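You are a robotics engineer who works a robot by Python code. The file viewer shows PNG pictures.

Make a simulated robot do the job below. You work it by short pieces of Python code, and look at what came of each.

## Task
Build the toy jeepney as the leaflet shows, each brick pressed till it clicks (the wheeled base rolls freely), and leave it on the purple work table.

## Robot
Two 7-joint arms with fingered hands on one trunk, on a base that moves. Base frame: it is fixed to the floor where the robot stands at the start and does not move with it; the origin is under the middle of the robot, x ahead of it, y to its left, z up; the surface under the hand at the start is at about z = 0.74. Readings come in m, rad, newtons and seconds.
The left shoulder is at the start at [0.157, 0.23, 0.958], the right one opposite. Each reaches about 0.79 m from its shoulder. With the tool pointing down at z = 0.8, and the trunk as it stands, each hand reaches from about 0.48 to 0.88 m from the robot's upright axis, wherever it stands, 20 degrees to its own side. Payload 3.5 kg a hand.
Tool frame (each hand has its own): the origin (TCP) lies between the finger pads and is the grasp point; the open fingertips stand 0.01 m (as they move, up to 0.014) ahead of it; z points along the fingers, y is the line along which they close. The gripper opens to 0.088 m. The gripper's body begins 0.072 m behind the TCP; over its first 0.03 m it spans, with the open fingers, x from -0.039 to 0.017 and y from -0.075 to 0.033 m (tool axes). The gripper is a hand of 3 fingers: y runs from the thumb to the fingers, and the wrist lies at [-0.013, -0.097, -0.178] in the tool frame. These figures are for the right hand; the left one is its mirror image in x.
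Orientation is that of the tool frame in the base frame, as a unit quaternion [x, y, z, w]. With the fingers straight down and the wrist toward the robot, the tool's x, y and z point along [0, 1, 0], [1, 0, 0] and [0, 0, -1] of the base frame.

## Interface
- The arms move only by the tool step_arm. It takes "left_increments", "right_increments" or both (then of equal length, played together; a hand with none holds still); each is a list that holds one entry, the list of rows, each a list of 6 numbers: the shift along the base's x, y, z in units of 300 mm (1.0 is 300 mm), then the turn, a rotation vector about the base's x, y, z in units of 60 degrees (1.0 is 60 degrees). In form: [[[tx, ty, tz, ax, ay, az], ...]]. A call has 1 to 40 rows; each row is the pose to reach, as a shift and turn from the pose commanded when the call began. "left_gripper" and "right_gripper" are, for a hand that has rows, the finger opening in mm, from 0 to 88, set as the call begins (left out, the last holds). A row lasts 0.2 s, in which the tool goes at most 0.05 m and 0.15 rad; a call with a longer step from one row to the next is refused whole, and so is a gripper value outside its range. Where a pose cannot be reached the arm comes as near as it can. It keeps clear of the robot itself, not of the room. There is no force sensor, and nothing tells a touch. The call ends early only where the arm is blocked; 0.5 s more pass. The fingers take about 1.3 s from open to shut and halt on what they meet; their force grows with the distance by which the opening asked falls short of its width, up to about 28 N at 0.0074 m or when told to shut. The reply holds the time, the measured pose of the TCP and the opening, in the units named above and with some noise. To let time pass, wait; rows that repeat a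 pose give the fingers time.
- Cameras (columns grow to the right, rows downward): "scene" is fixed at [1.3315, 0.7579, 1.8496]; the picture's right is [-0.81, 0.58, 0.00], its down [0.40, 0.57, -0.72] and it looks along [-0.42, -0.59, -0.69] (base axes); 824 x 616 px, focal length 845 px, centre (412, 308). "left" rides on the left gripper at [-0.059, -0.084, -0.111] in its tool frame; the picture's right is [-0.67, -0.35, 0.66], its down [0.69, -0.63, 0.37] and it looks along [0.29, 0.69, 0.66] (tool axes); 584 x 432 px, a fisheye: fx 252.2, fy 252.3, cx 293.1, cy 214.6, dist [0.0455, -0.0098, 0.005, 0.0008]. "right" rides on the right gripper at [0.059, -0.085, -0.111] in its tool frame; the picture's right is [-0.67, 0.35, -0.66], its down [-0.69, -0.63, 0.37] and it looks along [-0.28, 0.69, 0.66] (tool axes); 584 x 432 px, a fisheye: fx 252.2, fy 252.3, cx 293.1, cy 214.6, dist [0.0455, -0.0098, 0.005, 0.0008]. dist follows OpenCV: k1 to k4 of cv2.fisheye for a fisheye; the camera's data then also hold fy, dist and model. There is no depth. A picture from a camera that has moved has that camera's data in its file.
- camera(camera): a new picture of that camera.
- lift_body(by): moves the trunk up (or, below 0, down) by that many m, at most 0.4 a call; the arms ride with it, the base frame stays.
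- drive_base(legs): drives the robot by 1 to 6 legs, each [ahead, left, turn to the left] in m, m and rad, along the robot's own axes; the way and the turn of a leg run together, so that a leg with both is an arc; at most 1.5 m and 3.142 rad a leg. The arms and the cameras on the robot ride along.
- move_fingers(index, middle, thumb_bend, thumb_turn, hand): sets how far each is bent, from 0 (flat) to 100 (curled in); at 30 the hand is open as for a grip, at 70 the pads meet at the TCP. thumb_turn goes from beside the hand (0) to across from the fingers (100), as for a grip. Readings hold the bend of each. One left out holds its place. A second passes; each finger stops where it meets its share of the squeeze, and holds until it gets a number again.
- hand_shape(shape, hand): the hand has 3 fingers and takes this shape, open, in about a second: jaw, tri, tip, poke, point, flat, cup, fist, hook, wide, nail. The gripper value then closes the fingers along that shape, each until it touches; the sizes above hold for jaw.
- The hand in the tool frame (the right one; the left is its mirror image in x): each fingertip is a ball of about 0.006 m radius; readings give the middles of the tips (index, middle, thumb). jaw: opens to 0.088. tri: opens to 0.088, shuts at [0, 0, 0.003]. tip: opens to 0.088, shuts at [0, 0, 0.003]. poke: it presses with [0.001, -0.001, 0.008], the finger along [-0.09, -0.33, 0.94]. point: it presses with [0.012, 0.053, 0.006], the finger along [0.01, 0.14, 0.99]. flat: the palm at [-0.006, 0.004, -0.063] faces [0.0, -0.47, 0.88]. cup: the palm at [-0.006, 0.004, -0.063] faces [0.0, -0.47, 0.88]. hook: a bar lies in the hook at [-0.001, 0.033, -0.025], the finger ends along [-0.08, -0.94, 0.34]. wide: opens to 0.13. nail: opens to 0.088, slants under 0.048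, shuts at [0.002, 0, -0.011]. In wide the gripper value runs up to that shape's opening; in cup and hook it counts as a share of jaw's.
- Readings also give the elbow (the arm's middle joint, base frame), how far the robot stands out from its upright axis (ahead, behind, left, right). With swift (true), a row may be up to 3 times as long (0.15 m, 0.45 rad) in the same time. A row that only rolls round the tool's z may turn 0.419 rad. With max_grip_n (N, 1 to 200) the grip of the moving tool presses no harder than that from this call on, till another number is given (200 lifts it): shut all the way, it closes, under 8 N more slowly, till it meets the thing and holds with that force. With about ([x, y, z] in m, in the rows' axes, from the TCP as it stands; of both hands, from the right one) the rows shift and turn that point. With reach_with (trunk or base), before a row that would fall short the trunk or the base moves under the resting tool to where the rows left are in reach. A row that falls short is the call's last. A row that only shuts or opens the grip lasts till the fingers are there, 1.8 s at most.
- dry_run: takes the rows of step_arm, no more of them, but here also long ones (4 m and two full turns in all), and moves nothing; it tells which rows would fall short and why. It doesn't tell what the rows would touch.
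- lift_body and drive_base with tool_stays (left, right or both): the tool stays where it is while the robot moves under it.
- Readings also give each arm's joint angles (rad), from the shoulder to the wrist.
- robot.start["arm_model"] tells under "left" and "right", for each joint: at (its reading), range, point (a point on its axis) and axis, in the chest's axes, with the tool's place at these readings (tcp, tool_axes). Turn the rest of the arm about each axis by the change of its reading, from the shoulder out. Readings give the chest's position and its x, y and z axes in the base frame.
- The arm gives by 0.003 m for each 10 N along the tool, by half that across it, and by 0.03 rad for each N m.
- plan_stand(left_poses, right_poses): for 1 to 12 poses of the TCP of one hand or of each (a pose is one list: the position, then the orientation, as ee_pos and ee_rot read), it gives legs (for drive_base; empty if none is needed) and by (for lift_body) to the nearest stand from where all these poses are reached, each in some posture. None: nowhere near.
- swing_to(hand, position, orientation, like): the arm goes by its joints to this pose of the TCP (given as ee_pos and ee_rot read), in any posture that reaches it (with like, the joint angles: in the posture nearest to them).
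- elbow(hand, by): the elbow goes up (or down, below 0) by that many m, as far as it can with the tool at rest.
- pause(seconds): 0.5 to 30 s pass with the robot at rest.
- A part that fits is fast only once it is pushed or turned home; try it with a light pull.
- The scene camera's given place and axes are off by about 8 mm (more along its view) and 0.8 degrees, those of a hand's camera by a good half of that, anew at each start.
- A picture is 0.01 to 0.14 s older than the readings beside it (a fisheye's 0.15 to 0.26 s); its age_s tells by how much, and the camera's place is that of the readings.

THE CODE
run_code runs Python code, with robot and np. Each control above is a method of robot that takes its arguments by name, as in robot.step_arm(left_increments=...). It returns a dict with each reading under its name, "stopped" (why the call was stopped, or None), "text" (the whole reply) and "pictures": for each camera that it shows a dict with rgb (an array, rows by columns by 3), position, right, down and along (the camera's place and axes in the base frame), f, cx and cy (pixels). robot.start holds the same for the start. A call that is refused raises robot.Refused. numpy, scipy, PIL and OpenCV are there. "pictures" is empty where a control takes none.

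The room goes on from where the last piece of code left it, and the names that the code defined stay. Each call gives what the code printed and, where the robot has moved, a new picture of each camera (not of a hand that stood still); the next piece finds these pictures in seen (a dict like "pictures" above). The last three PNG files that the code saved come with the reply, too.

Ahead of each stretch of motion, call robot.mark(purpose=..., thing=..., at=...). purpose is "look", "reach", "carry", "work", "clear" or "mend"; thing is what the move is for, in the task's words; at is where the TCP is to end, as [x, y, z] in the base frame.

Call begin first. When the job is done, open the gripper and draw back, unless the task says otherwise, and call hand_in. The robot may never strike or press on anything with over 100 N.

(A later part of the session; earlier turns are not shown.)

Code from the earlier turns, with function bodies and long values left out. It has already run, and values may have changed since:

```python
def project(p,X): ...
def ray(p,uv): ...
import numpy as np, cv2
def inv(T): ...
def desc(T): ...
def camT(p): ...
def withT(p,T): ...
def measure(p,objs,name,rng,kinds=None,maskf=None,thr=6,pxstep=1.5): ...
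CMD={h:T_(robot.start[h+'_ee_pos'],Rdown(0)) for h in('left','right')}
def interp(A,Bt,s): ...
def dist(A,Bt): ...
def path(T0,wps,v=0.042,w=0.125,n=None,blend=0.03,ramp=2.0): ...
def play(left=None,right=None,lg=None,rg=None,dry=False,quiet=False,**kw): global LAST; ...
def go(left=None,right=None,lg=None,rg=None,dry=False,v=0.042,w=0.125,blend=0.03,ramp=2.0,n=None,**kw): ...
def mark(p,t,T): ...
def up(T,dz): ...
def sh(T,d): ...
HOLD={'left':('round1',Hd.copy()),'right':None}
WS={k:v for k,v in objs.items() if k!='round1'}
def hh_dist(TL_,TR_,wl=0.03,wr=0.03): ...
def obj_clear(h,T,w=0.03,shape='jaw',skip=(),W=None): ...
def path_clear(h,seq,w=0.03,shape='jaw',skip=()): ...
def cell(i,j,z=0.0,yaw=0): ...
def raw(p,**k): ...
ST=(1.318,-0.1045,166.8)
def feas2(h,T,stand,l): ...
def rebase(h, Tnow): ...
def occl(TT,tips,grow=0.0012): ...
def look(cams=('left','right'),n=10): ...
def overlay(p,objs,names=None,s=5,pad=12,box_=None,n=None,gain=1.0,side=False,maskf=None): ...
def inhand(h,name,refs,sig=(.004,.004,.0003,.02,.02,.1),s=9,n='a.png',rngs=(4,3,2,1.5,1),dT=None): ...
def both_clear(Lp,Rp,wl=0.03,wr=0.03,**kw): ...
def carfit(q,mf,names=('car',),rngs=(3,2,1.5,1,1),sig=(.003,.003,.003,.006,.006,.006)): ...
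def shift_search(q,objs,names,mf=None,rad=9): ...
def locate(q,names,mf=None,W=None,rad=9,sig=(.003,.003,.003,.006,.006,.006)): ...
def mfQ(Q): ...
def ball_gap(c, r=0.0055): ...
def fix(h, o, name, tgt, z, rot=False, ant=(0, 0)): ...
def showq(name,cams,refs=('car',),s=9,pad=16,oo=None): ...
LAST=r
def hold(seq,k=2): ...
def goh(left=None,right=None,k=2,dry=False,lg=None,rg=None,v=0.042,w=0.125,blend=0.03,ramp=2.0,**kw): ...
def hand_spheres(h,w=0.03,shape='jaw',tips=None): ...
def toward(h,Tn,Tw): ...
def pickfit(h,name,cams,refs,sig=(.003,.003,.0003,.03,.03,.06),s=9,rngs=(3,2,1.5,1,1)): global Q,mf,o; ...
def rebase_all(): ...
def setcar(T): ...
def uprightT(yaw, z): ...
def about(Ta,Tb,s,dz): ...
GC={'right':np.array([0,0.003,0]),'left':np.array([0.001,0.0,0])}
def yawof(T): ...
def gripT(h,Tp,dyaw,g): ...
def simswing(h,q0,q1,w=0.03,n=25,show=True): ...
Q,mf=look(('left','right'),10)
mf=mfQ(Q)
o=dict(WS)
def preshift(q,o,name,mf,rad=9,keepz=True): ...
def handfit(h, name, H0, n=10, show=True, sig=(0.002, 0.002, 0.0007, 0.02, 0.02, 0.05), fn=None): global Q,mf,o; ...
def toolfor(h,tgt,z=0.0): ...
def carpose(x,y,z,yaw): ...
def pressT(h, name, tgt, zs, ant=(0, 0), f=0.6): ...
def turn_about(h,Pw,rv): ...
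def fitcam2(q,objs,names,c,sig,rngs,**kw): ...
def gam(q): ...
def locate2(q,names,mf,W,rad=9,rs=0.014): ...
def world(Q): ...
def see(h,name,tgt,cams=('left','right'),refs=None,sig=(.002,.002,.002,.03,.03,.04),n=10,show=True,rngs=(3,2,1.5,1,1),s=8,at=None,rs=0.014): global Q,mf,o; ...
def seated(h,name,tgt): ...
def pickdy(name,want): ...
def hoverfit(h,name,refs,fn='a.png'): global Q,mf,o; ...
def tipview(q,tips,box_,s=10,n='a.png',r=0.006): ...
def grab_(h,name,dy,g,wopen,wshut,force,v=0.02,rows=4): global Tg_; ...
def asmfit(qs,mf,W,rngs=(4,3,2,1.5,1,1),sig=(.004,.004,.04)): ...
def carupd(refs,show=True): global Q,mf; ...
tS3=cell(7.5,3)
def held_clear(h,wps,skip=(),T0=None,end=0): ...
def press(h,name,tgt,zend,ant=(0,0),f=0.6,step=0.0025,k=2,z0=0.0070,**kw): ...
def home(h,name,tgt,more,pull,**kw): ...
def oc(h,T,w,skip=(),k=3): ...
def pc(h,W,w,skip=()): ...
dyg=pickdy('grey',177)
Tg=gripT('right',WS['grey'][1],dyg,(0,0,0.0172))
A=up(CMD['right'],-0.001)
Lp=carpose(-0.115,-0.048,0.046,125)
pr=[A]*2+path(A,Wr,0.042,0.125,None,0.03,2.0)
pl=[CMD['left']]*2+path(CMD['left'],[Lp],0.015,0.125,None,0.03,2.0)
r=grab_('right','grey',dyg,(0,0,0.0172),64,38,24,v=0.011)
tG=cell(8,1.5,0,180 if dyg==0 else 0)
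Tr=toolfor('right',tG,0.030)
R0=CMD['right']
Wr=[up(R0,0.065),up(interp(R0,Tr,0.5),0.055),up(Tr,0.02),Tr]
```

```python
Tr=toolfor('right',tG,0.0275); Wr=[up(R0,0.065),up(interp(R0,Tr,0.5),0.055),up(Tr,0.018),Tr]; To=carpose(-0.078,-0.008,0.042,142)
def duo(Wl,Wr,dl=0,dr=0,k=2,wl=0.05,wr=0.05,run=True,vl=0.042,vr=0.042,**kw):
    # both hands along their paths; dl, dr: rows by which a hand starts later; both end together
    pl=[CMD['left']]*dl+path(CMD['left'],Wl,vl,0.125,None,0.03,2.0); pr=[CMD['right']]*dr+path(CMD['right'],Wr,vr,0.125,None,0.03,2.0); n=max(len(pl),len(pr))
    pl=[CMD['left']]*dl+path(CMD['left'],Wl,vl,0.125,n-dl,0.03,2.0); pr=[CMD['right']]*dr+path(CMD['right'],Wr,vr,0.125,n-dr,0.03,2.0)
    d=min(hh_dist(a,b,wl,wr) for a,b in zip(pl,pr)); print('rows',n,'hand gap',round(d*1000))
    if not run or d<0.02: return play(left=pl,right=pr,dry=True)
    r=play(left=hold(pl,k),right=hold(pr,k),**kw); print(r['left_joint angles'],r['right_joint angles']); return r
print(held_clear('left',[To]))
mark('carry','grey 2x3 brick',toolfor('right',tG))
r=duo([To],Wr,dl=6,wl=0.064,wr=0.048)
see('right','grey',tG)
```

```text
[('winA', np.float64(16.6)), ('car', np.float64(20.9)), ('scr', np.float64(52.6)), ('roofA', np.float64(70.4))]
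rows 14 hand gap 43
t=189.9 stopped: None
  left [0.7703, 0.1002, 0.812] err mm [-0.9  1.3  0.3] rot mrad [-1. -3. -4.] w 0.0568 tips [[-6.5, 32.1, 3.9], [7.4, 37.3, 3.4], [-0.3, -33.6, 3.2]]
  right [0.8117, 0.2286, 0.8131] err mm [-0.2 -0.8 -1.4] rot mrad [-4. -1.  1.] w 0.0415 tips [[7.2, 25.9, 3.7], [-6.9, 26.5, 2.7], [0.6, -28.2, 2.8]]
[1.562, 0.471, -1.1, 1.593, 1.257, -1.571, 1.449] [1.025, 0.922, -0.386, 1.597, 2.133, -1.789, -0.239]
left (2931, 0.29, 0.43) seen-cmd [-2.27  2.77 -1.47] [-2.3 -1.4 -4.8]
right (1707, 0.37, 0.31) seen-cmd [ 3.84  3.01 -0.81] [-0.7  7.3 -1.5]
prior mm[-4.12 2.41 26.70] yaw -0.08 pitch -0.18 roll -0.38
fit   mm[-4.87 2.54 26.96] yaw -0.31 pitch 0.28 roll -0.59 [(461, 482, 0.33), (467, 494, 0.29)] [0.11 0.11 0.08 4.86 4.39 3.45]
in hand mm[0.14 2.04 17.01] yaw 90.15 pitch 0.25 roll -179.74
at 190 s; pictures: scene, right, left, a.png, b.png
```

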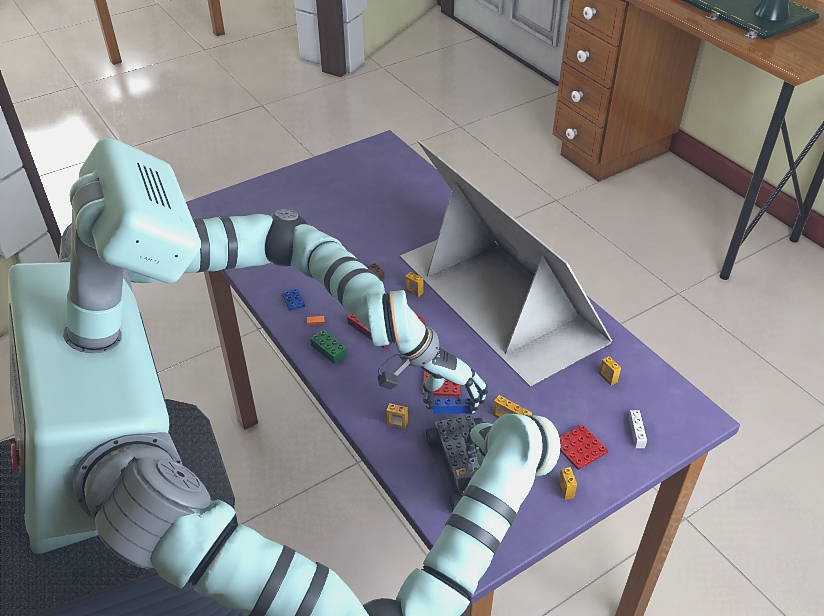

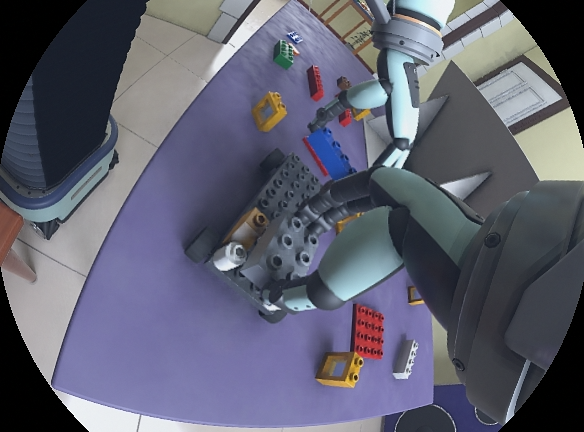

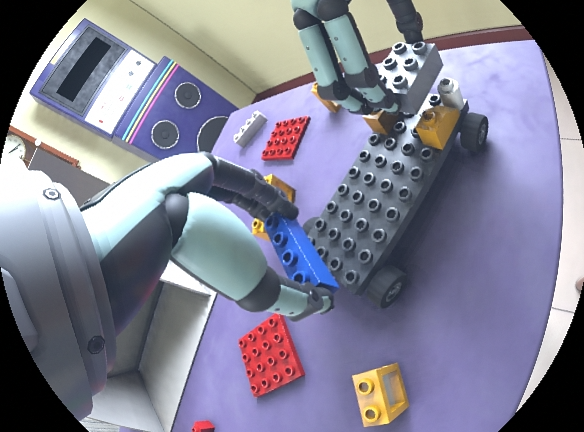

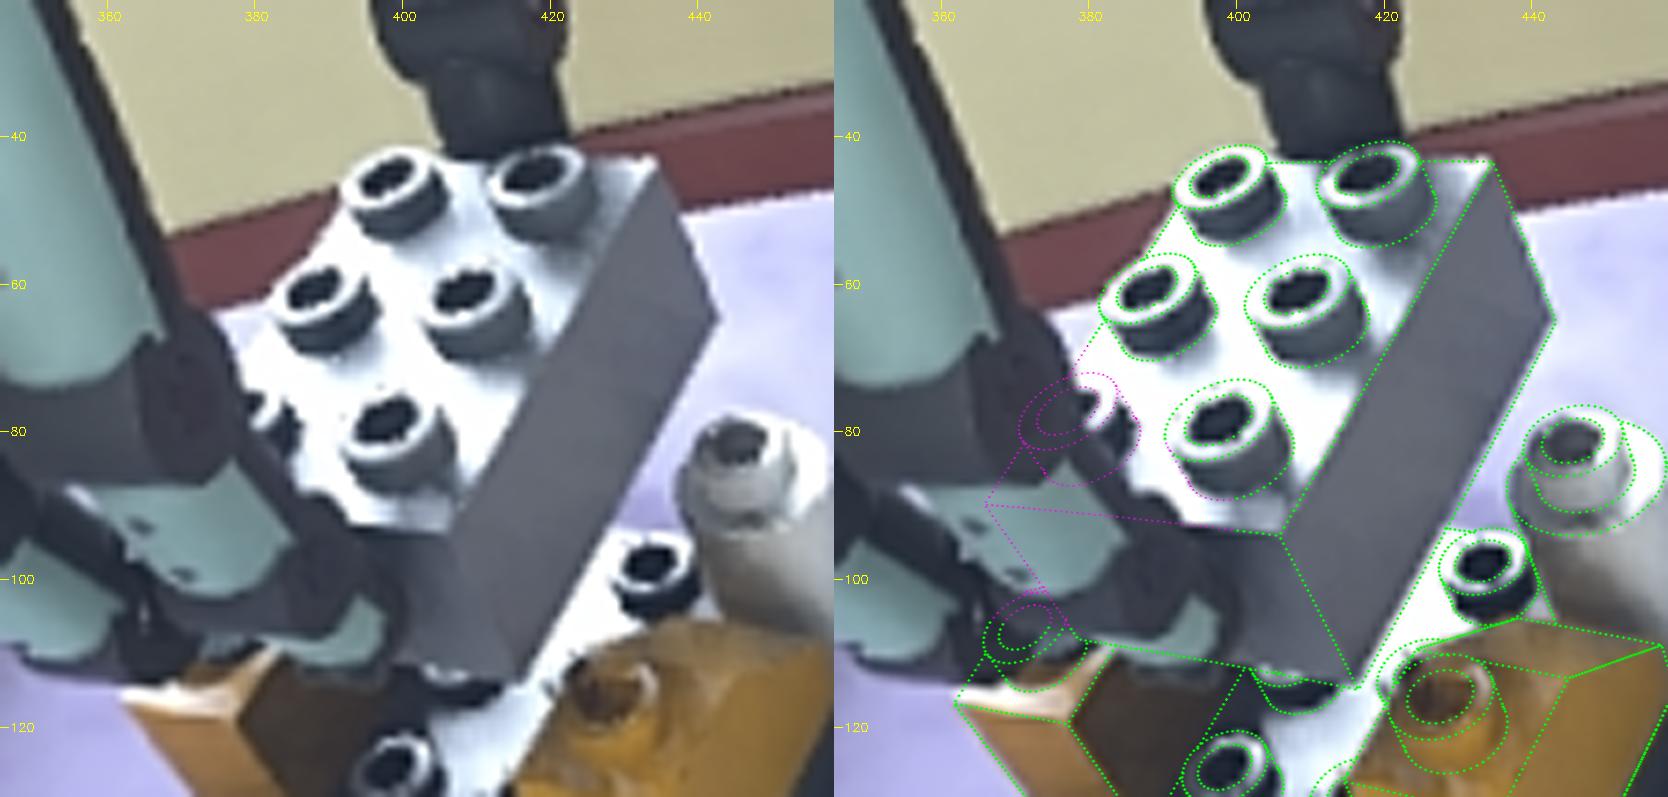

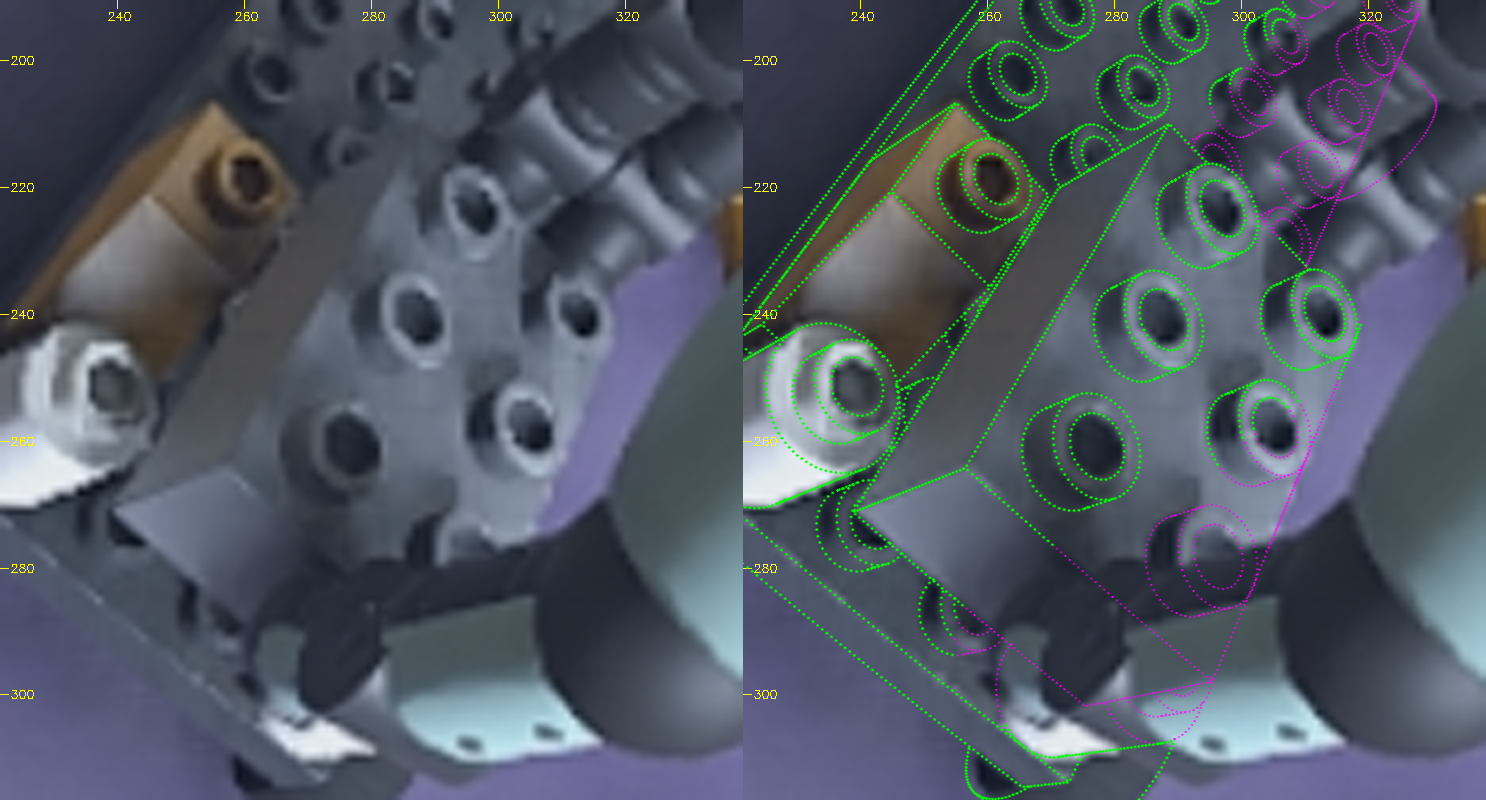

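```python
Ts=pressT('right','grey',tG,[0.0235,0.0215,0.019,0.0162],f=1)
r=play(right=hold(path(CMD['right'],[Ts[0]],0.004,0.04,None,0.001,0)+Ts[1:],2))
see('right','grey',tG); keep=(Q,mf,o)
handfit('left','blue',HOLD['left'][1],fn='c.png'); print(LAST['left_fingertips']); Q,mf,o=keep
```

```text
t=191.8 stopped: None
  right [0.808, 0.2261, 0.8042] err mm [0.3 0.2 0.5] rot mrad [-1. -1.  4.] w 0.0415 tips [[7.2, 25.9, 3.7], [-6.9, 26.5, 2.7], [0.6, -28.2, 2.8]]
left (2715, 0.29, 0.42) seen-cmd [-2.36  2.72 -1.61] [-0.  -1.8 -6.3]
right (1737, 0.34, 0.33) seen-cmd [ 3.34  3.02 -0.97] [0.3 3.7 0.3]
prior mm[0.14 -0.42 16.04] yaw 0.10 pitch 0.13 roll 0.17
fit   mm[-0.01 -0.30 16.11] yaw 0.07 pitch 0.20 roll 0.18 [(415, 439, 0.32), (459, 476, 0.31)] [0.12 0.12 0.08 5.36 4.69 3.61]
in hand mm[0.25 1.89 16.94] yaw 90.18 pitch 0.17 roll -179.72
left blue shift [-2.25 -0.75] in hand mm[1.45 2.60 16.35] yaw -93.66 pitch -0.17 roll 179.96 [(428, 446, 0.24)] [0.5  0.24 0.44 6.62 7.89 4.33]
[[-0.0065, 0.0321, 0.0039], [0.0074, 0.0373, 0.0034], [-0.0003, -0.0336, 0.0032]]
at 192 s; pictures: scene, right, a.png, b.png, c.png
```

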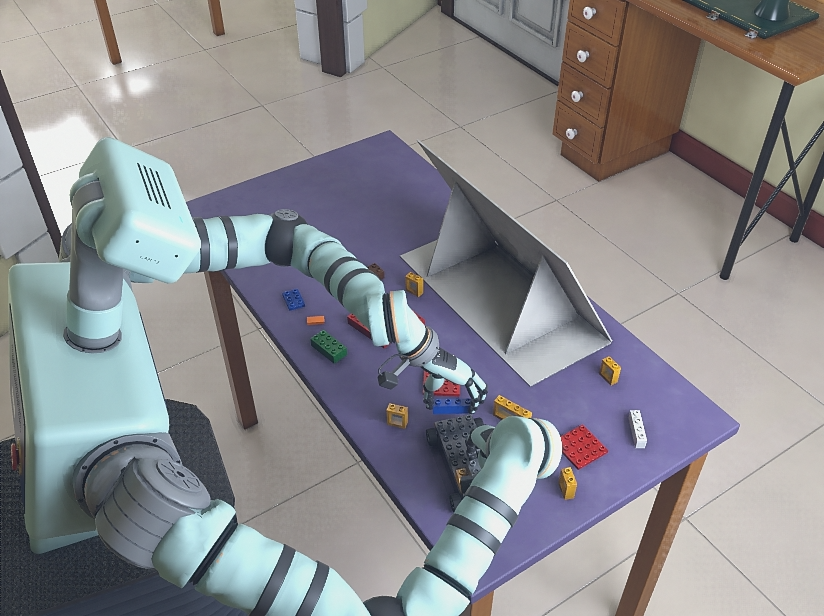

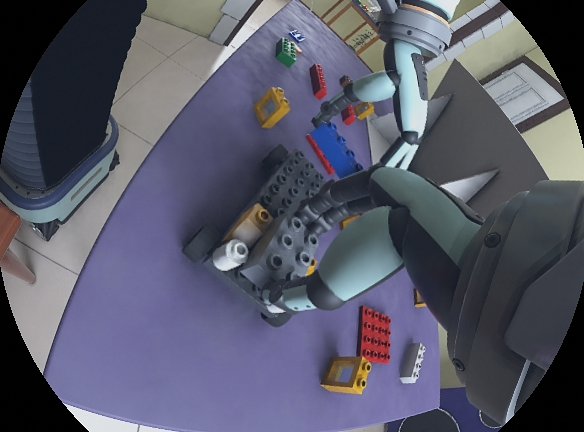

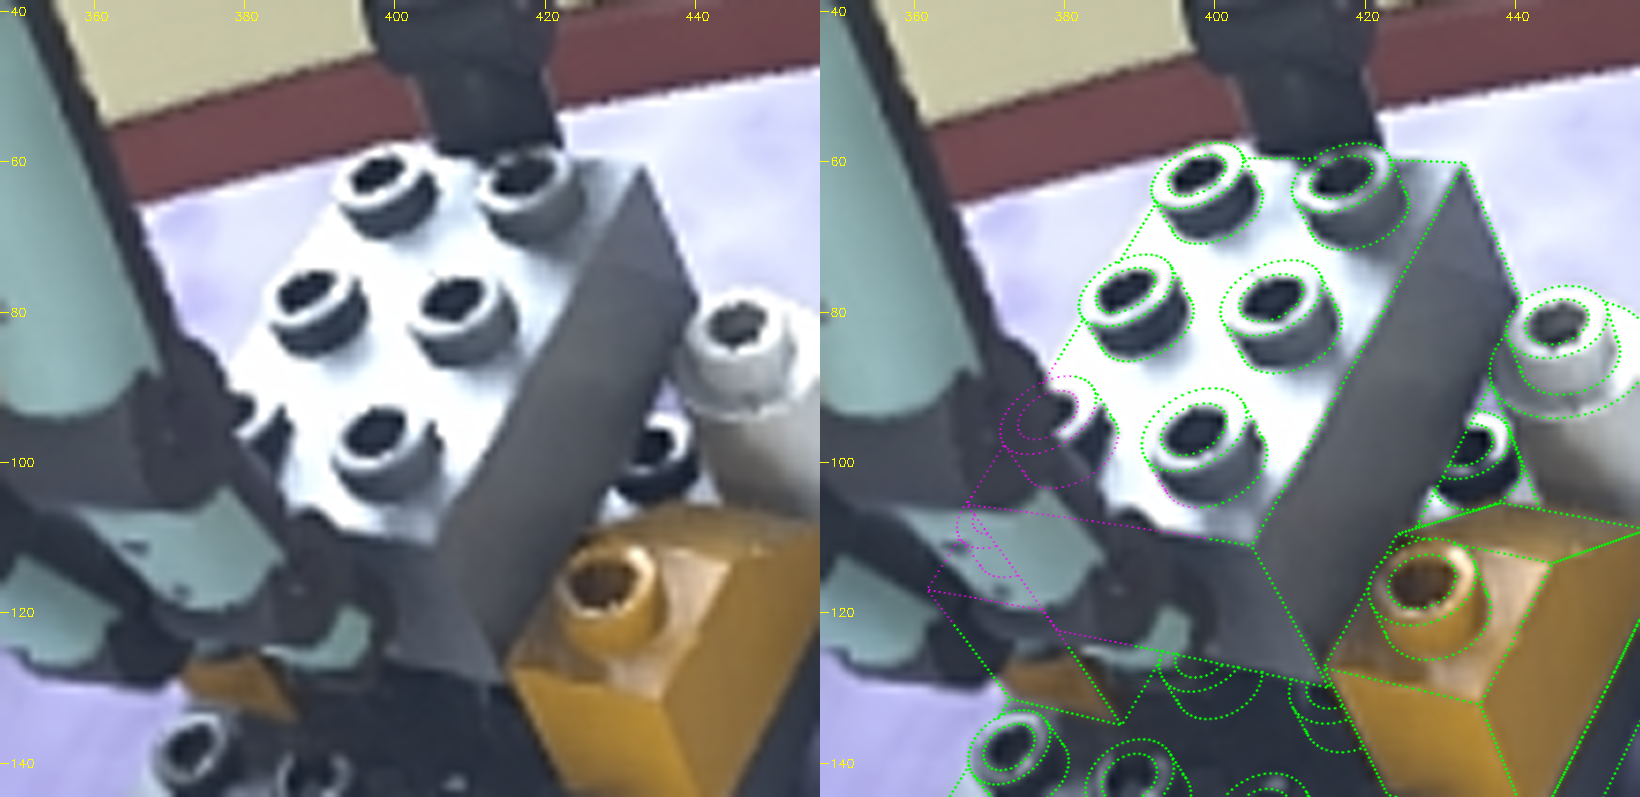

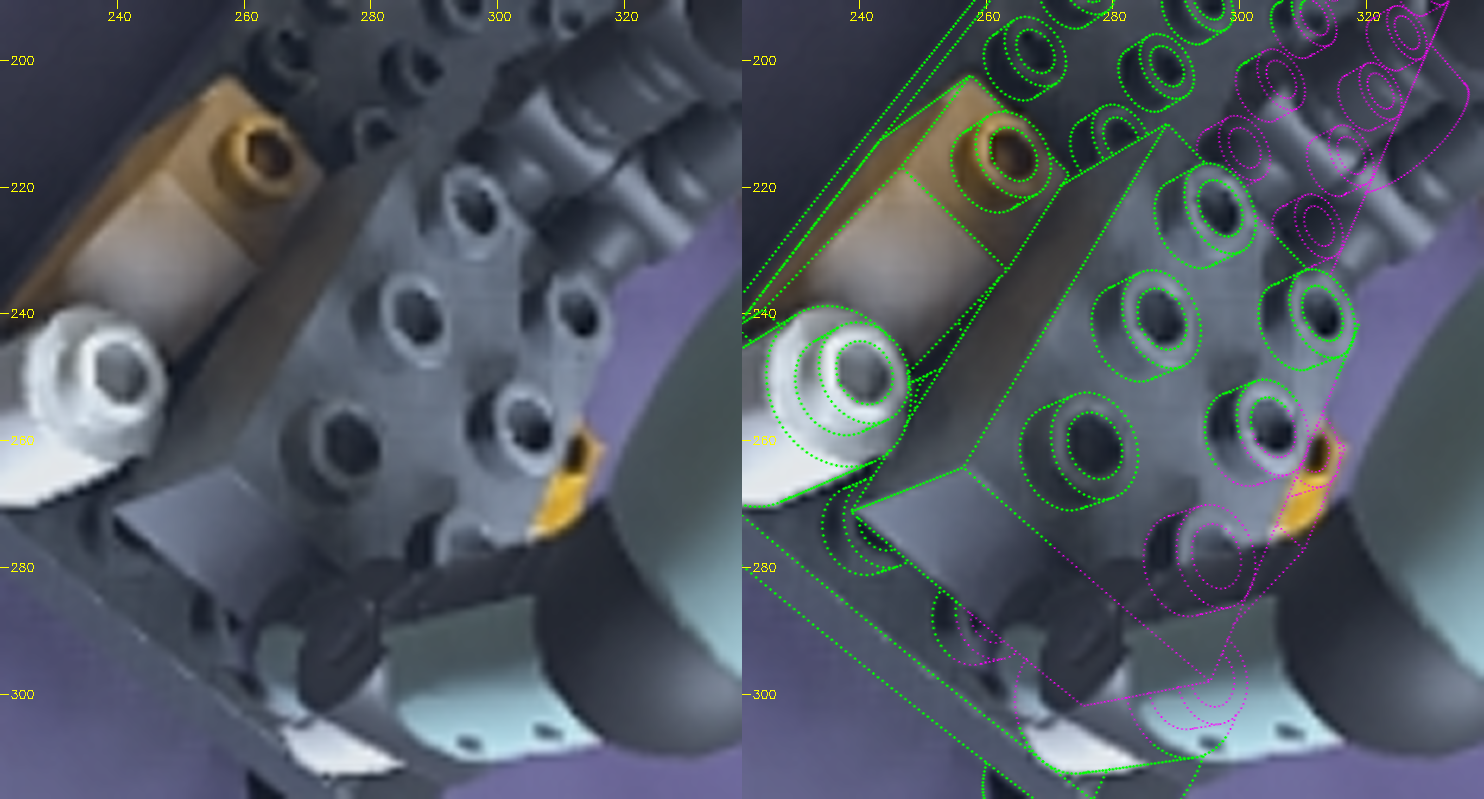

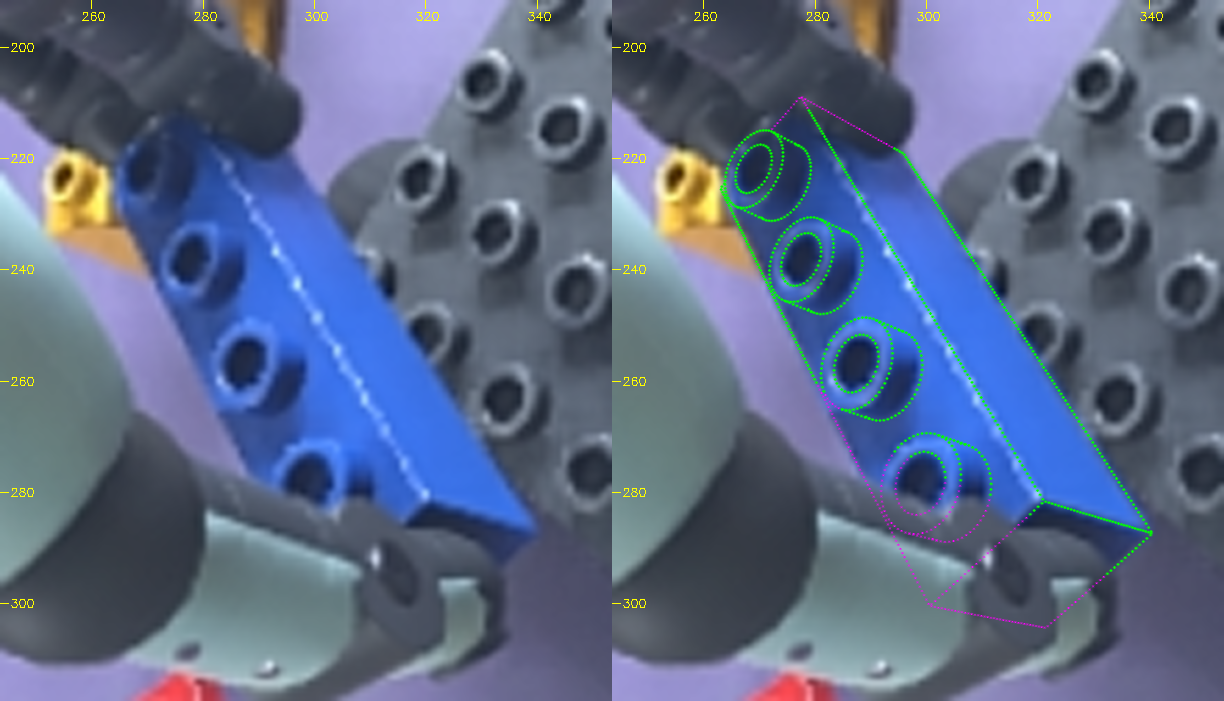

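```python
mark('work','grey 2x3 brick',toolfor('right',tG))
Ts=pressT('right','grey',tG,[0.0125,0.009,0.006,0.0035,0.001,-0.001,-0.003],f=1)
r=play(right=hold(Ts,2))
see('right','grey',tG,rngs=(4,3,2,1.5,1,1)); print(LAST['left_fingertips'])
```

```text
t=193.9 stopped: None
  right [0.8085, 0.2259, 0.7889] err mm [0.5 0.1 4.3] rot mrad [-1. -2.  6.] w 0.0411 tips [[7.2, 25.9, 3.7], [-6.9, 26.5, 2.7], [0.6, -28.2, 2.8]]
left (2599, 0.29, 0.42) seen-cmd [-2.13  2.47 -1.87] [  0.8  -2.1 -11.5]
right (1726, 0.33, 0.33) seen-cmd [3.59 3.38 4.24] [ 5.3  2.3 -4.8]
prior mm[-0.51 0.10 2.20] yaw -0.29 pitch 0.29 roll -0.02
fit   mm[0.02 -0.16 2.89] yaw 0.11 pitch 0.01 roll 0.43 [(377, 394, 0.31), (428, 437, 0.29)] [0.12 0.15 0.09 6.23 4.84 3.69]
in hand mm[-0.00 2.42 16.25] yaw 89.78 pitch 0.46 roll -179.27
[[-0.0065, 0.0321, 0.0039], [0.0074, 0.0373, 0.0034], [0.0, -0.0344, 0.0034]]
at 194 s; pictures: scene, right, a.png, b.png
```

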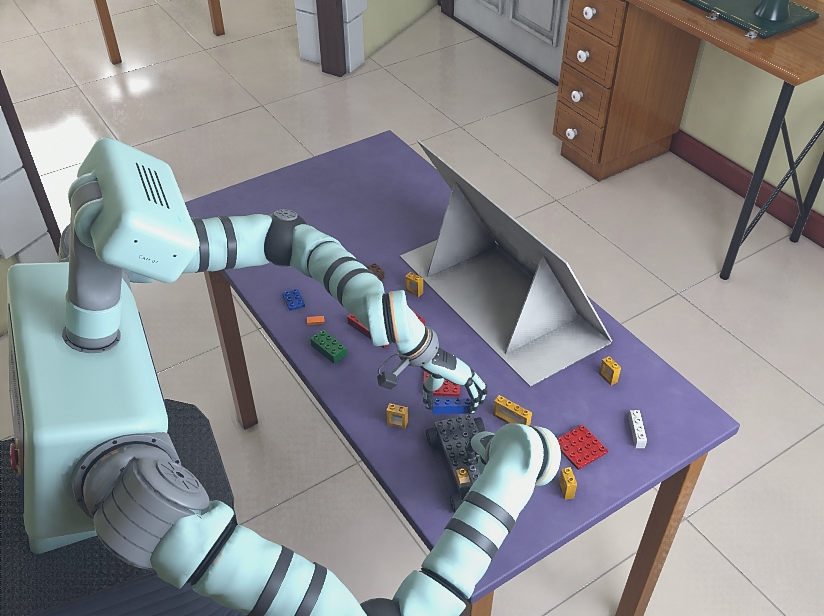

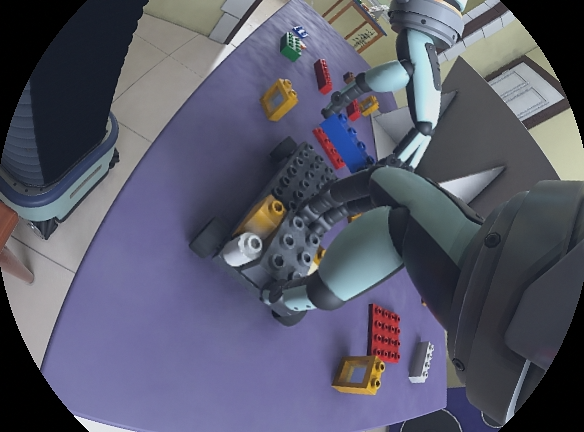

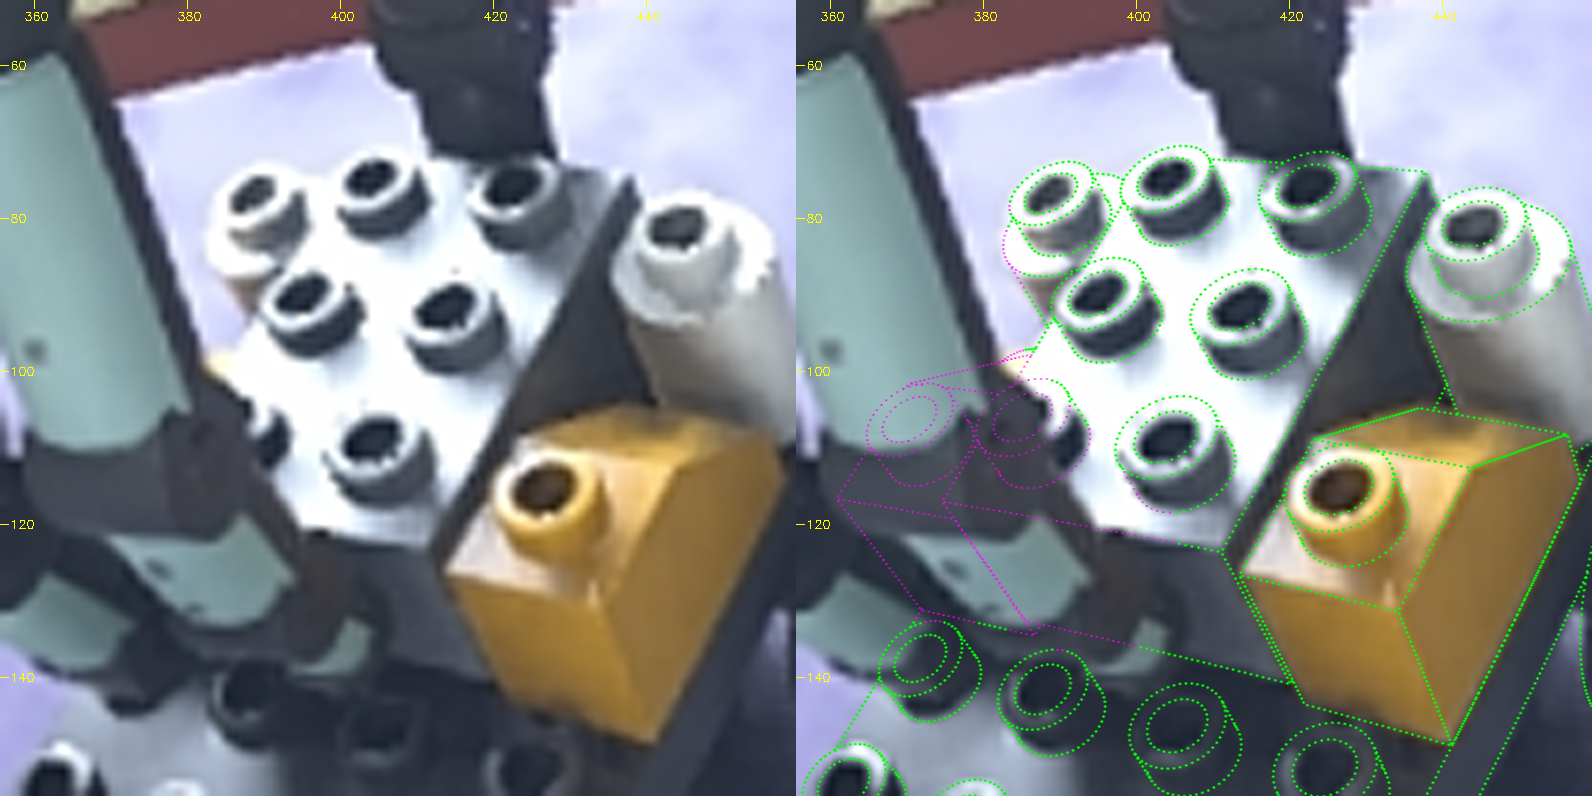

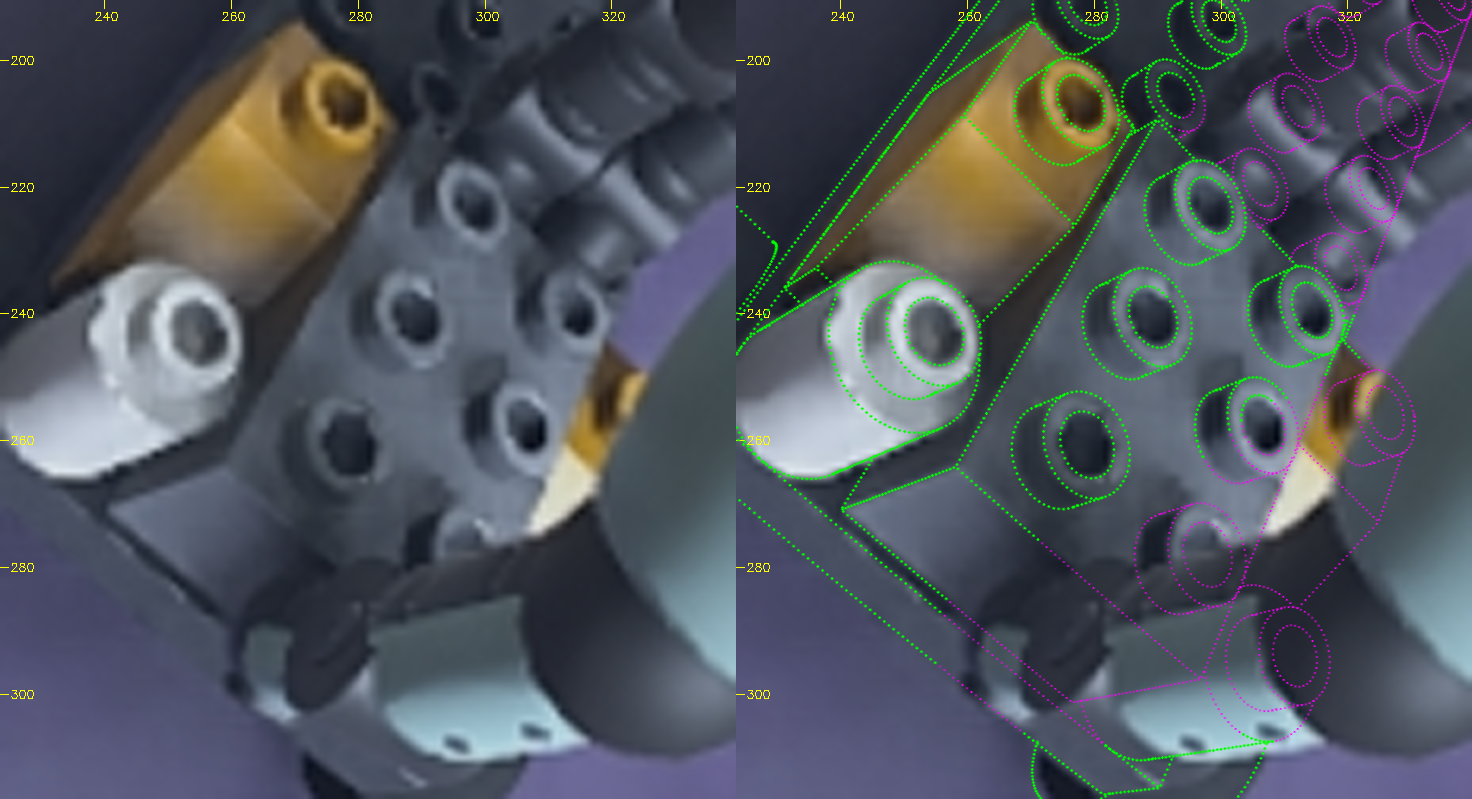

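```python
C0=CMD['right']; r=play(right=hold([up(C0,-0.002),up(C0,-0.004),up(C0,-0.0055)],2))
see('right','grey',tG,rngs=(4,3,2,1.5,1,1),at=up(tG,0.001)); print(LAST['left_fingertips'])
```

```text
t=195.2 stopped: None
  right [0.8071, 0.2262, 0.787] err mm [-0.9  0.4  7.9] rot mrad [-7. -1.  3.] w 0.0411 tips [[7.8, 27.5, 2.3], [-8.1, 26.4, 3.7], [-1.1, -28.0, 2.2]]
left (2587, 0.28, 0.43) seen-cmd [-0.73  3.57 -1.59] [ -0.3  -1.2 -10.7]
right (1651, 0.51, 0.22) seen-cmd [1.95 0.08 5.18] [ 4.6 -0.1 -2.8]
prior mm[0.00 0.00 1.00] yaw 0.00 pitch 0.00 roll 0.00
fit   mm[1.16 1.06 1.35] yaw 0.00 pitch -0.57 roll 1.83 [(402, 423, 0.34), (399, 445, 0.54)] [0.13 0.16 0.09 6.74 5.3  4.02]
in hand mm[1.54 -0.12 13.24] yaw 90.01 pitch 1.05 roll -178.01
[[-0.0065, 0.0321, 0.0039], [0.0086, 0.037, 0.0032], [0.0, -0.0344, 0.0034]]
at 195 s; pictures: scene, right, a.png, b.png
```

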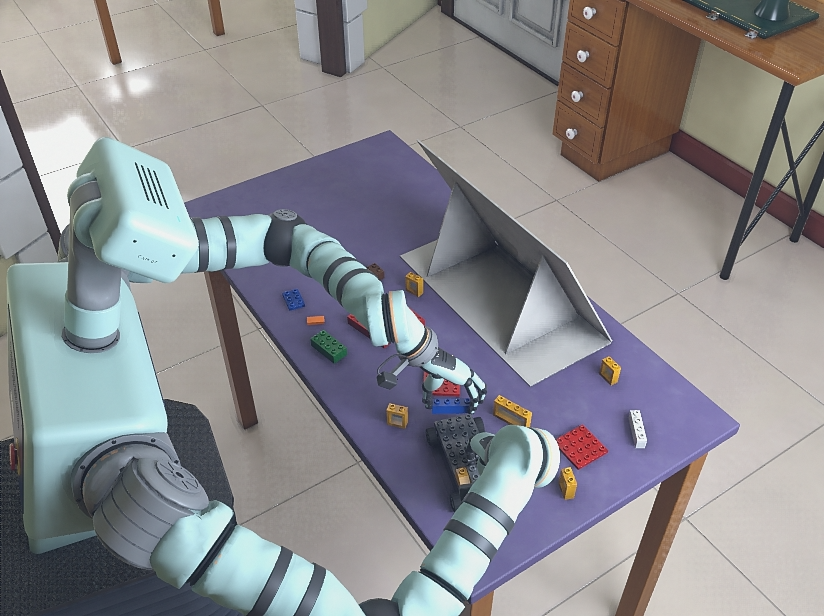

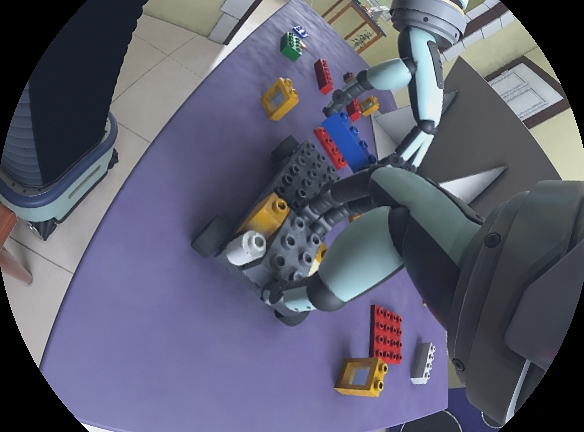

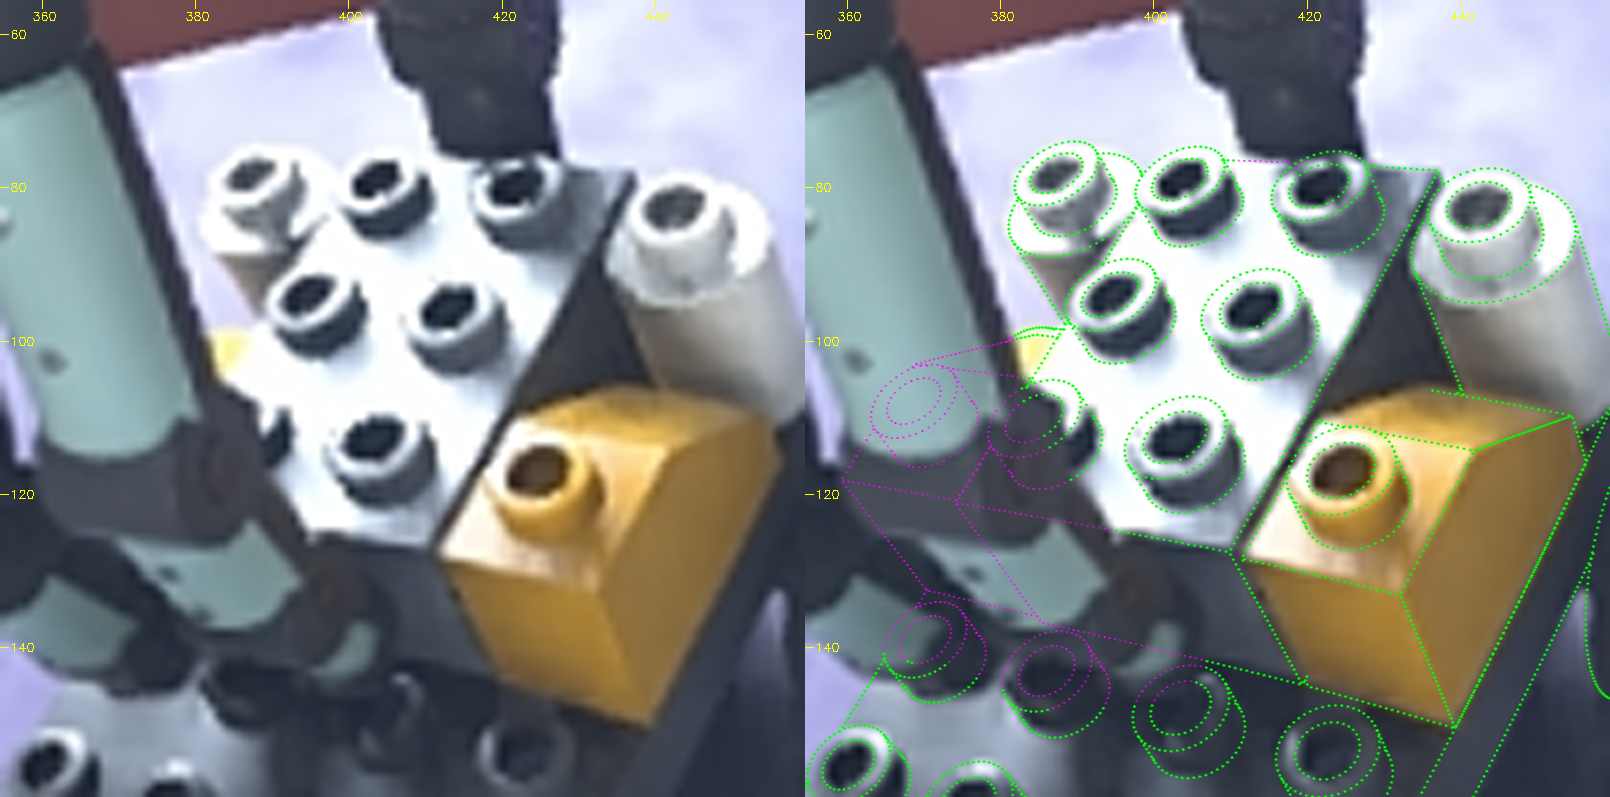

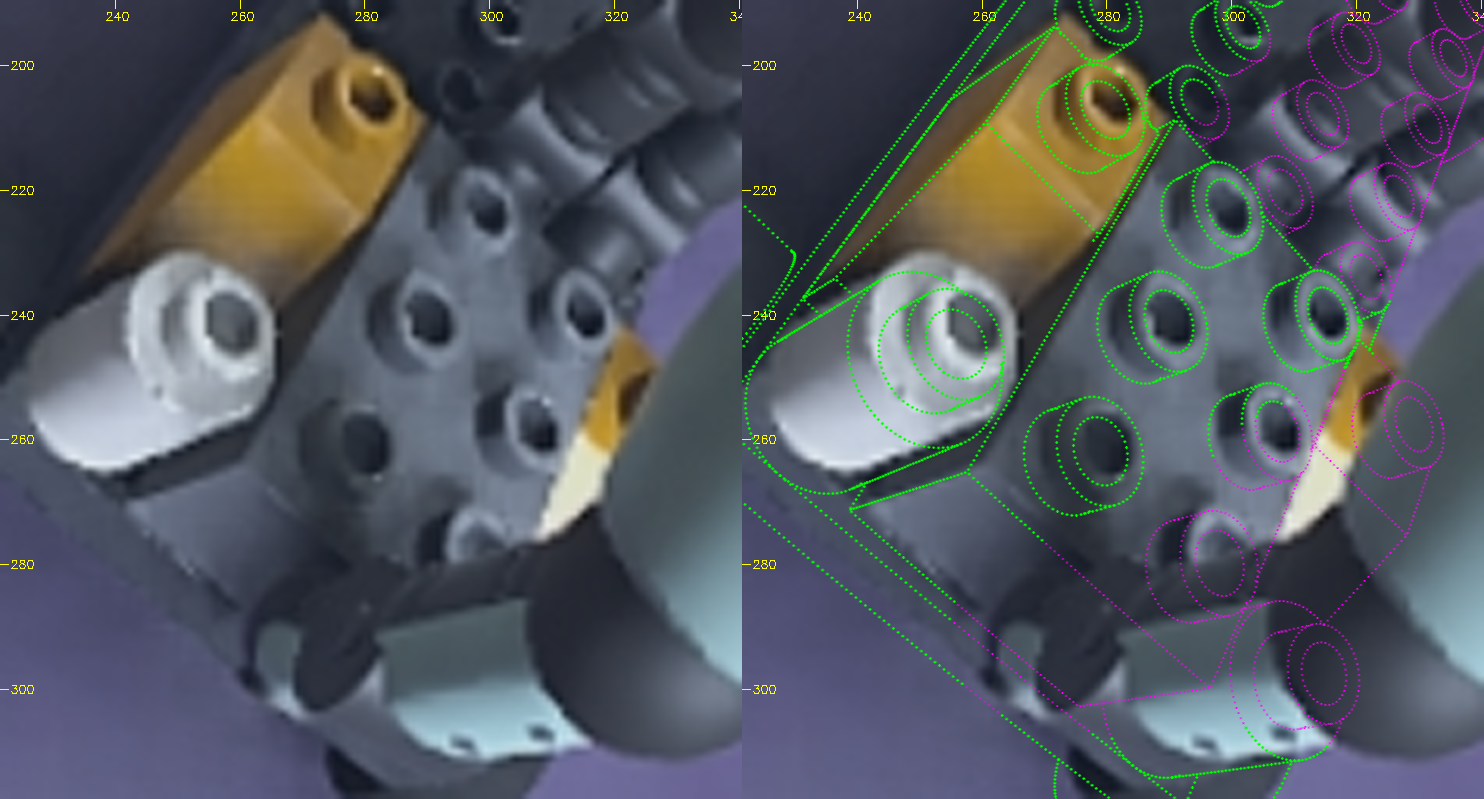

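```python
LASTFIT={}
def locate2(q,names,mf,W,rad=9,rs=0.014):
    starts=[]; parts=[n for n in names if n!='car']
    for nm in ([names]+([parts] if 'car' in names and parts else [])):
        try: s,WW,UV,sc=shift_search(q,W,nm,mf,rad)
        except Exception: continue
        c_=WW.mean(0); c=c_ if not starts else c
        d0=ray(q,project(q,c_)); d1=ray(q,project(q,c_)+s); starts.append(withT(q,sh(camT(q),-(d1-d0)*np.linalg.norm(c_-q['position']))))
    h=q['cam']; best=None
    if h in LASTFIT and dist(LASTFIT[h][0],CMD[h])[0]<0.03 and dist(LASTFIT[h][0],CMD[h])[1]<0.15:
        C0,T0=LASTFIT[h]; q1=withT(q,CMD[h]@inv(C0)@T0); s,WW,UV,sc=shift_search(q1,W,names,mf,rad); c_=WW.mean(0)
        d0=ray(q1,project(q1,c_)); d1=ray(q1,project(q1,c_)+s); starts.append(withT(q,sh(camT(q1),-(d1-d0)*np.linalg.norm(c_-q1['position']))))
    for q1 in starts:
        for rngs in((2,1.5,1.2,1,1),(4,3,2.5,2,1.5,1.2,1,1)):
            q2,b=fitcam2(q1,W,names,c,(.003,.003,.003,rs,rs,rs),rngs,maskf=mf); sc=shift_search(q2,W,names,mf,0)[3]
            if best is None or sc>best[0]: best=(sc,q2)
    sc,q=best; ms=[measure(q,W,n,1.5,maskf=mf) for n in names]; off=np.concatenate([m['off'] for m in ms if m is not None])
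    q['fit']=(len(off),round(float(np.median(np.abs(off))),2),round(float(sc),2)); LASTFIT[h]=(CMD[h].copy(),camT(q)); return q
see('right','grey',tG,rngs=(3,2,1.5,1,1),at=up(tG,0.0007))
```

```text
left (2589, 0.28, 0.43) seen-cmd [-0.73  3.57 -1.6 ] [ -0.1  -1.1 -10.7]
right (1725, 0.35, 0.33) seen-cmd [2.99 2.21 5.16] [-4.9 10.1 -1.2]
prior mm[0.00 0.00 0.70] yaw 0.00 pitch 0.00 roll 0.00
fit   mm[0.13 0.28 0.36] yaw -0.01 pitch -0.05 roll 1.65 [(398, 409, 0.3), (421, 436, 0.36)] [0.13 0.16 0.09 6.54 5.03 3.76]
in hand mm[0.63 1.03 14.21] yaw 90.11 pitch -0.19 roll -177.83
at 195 s; pictures: a.png, b.png
```

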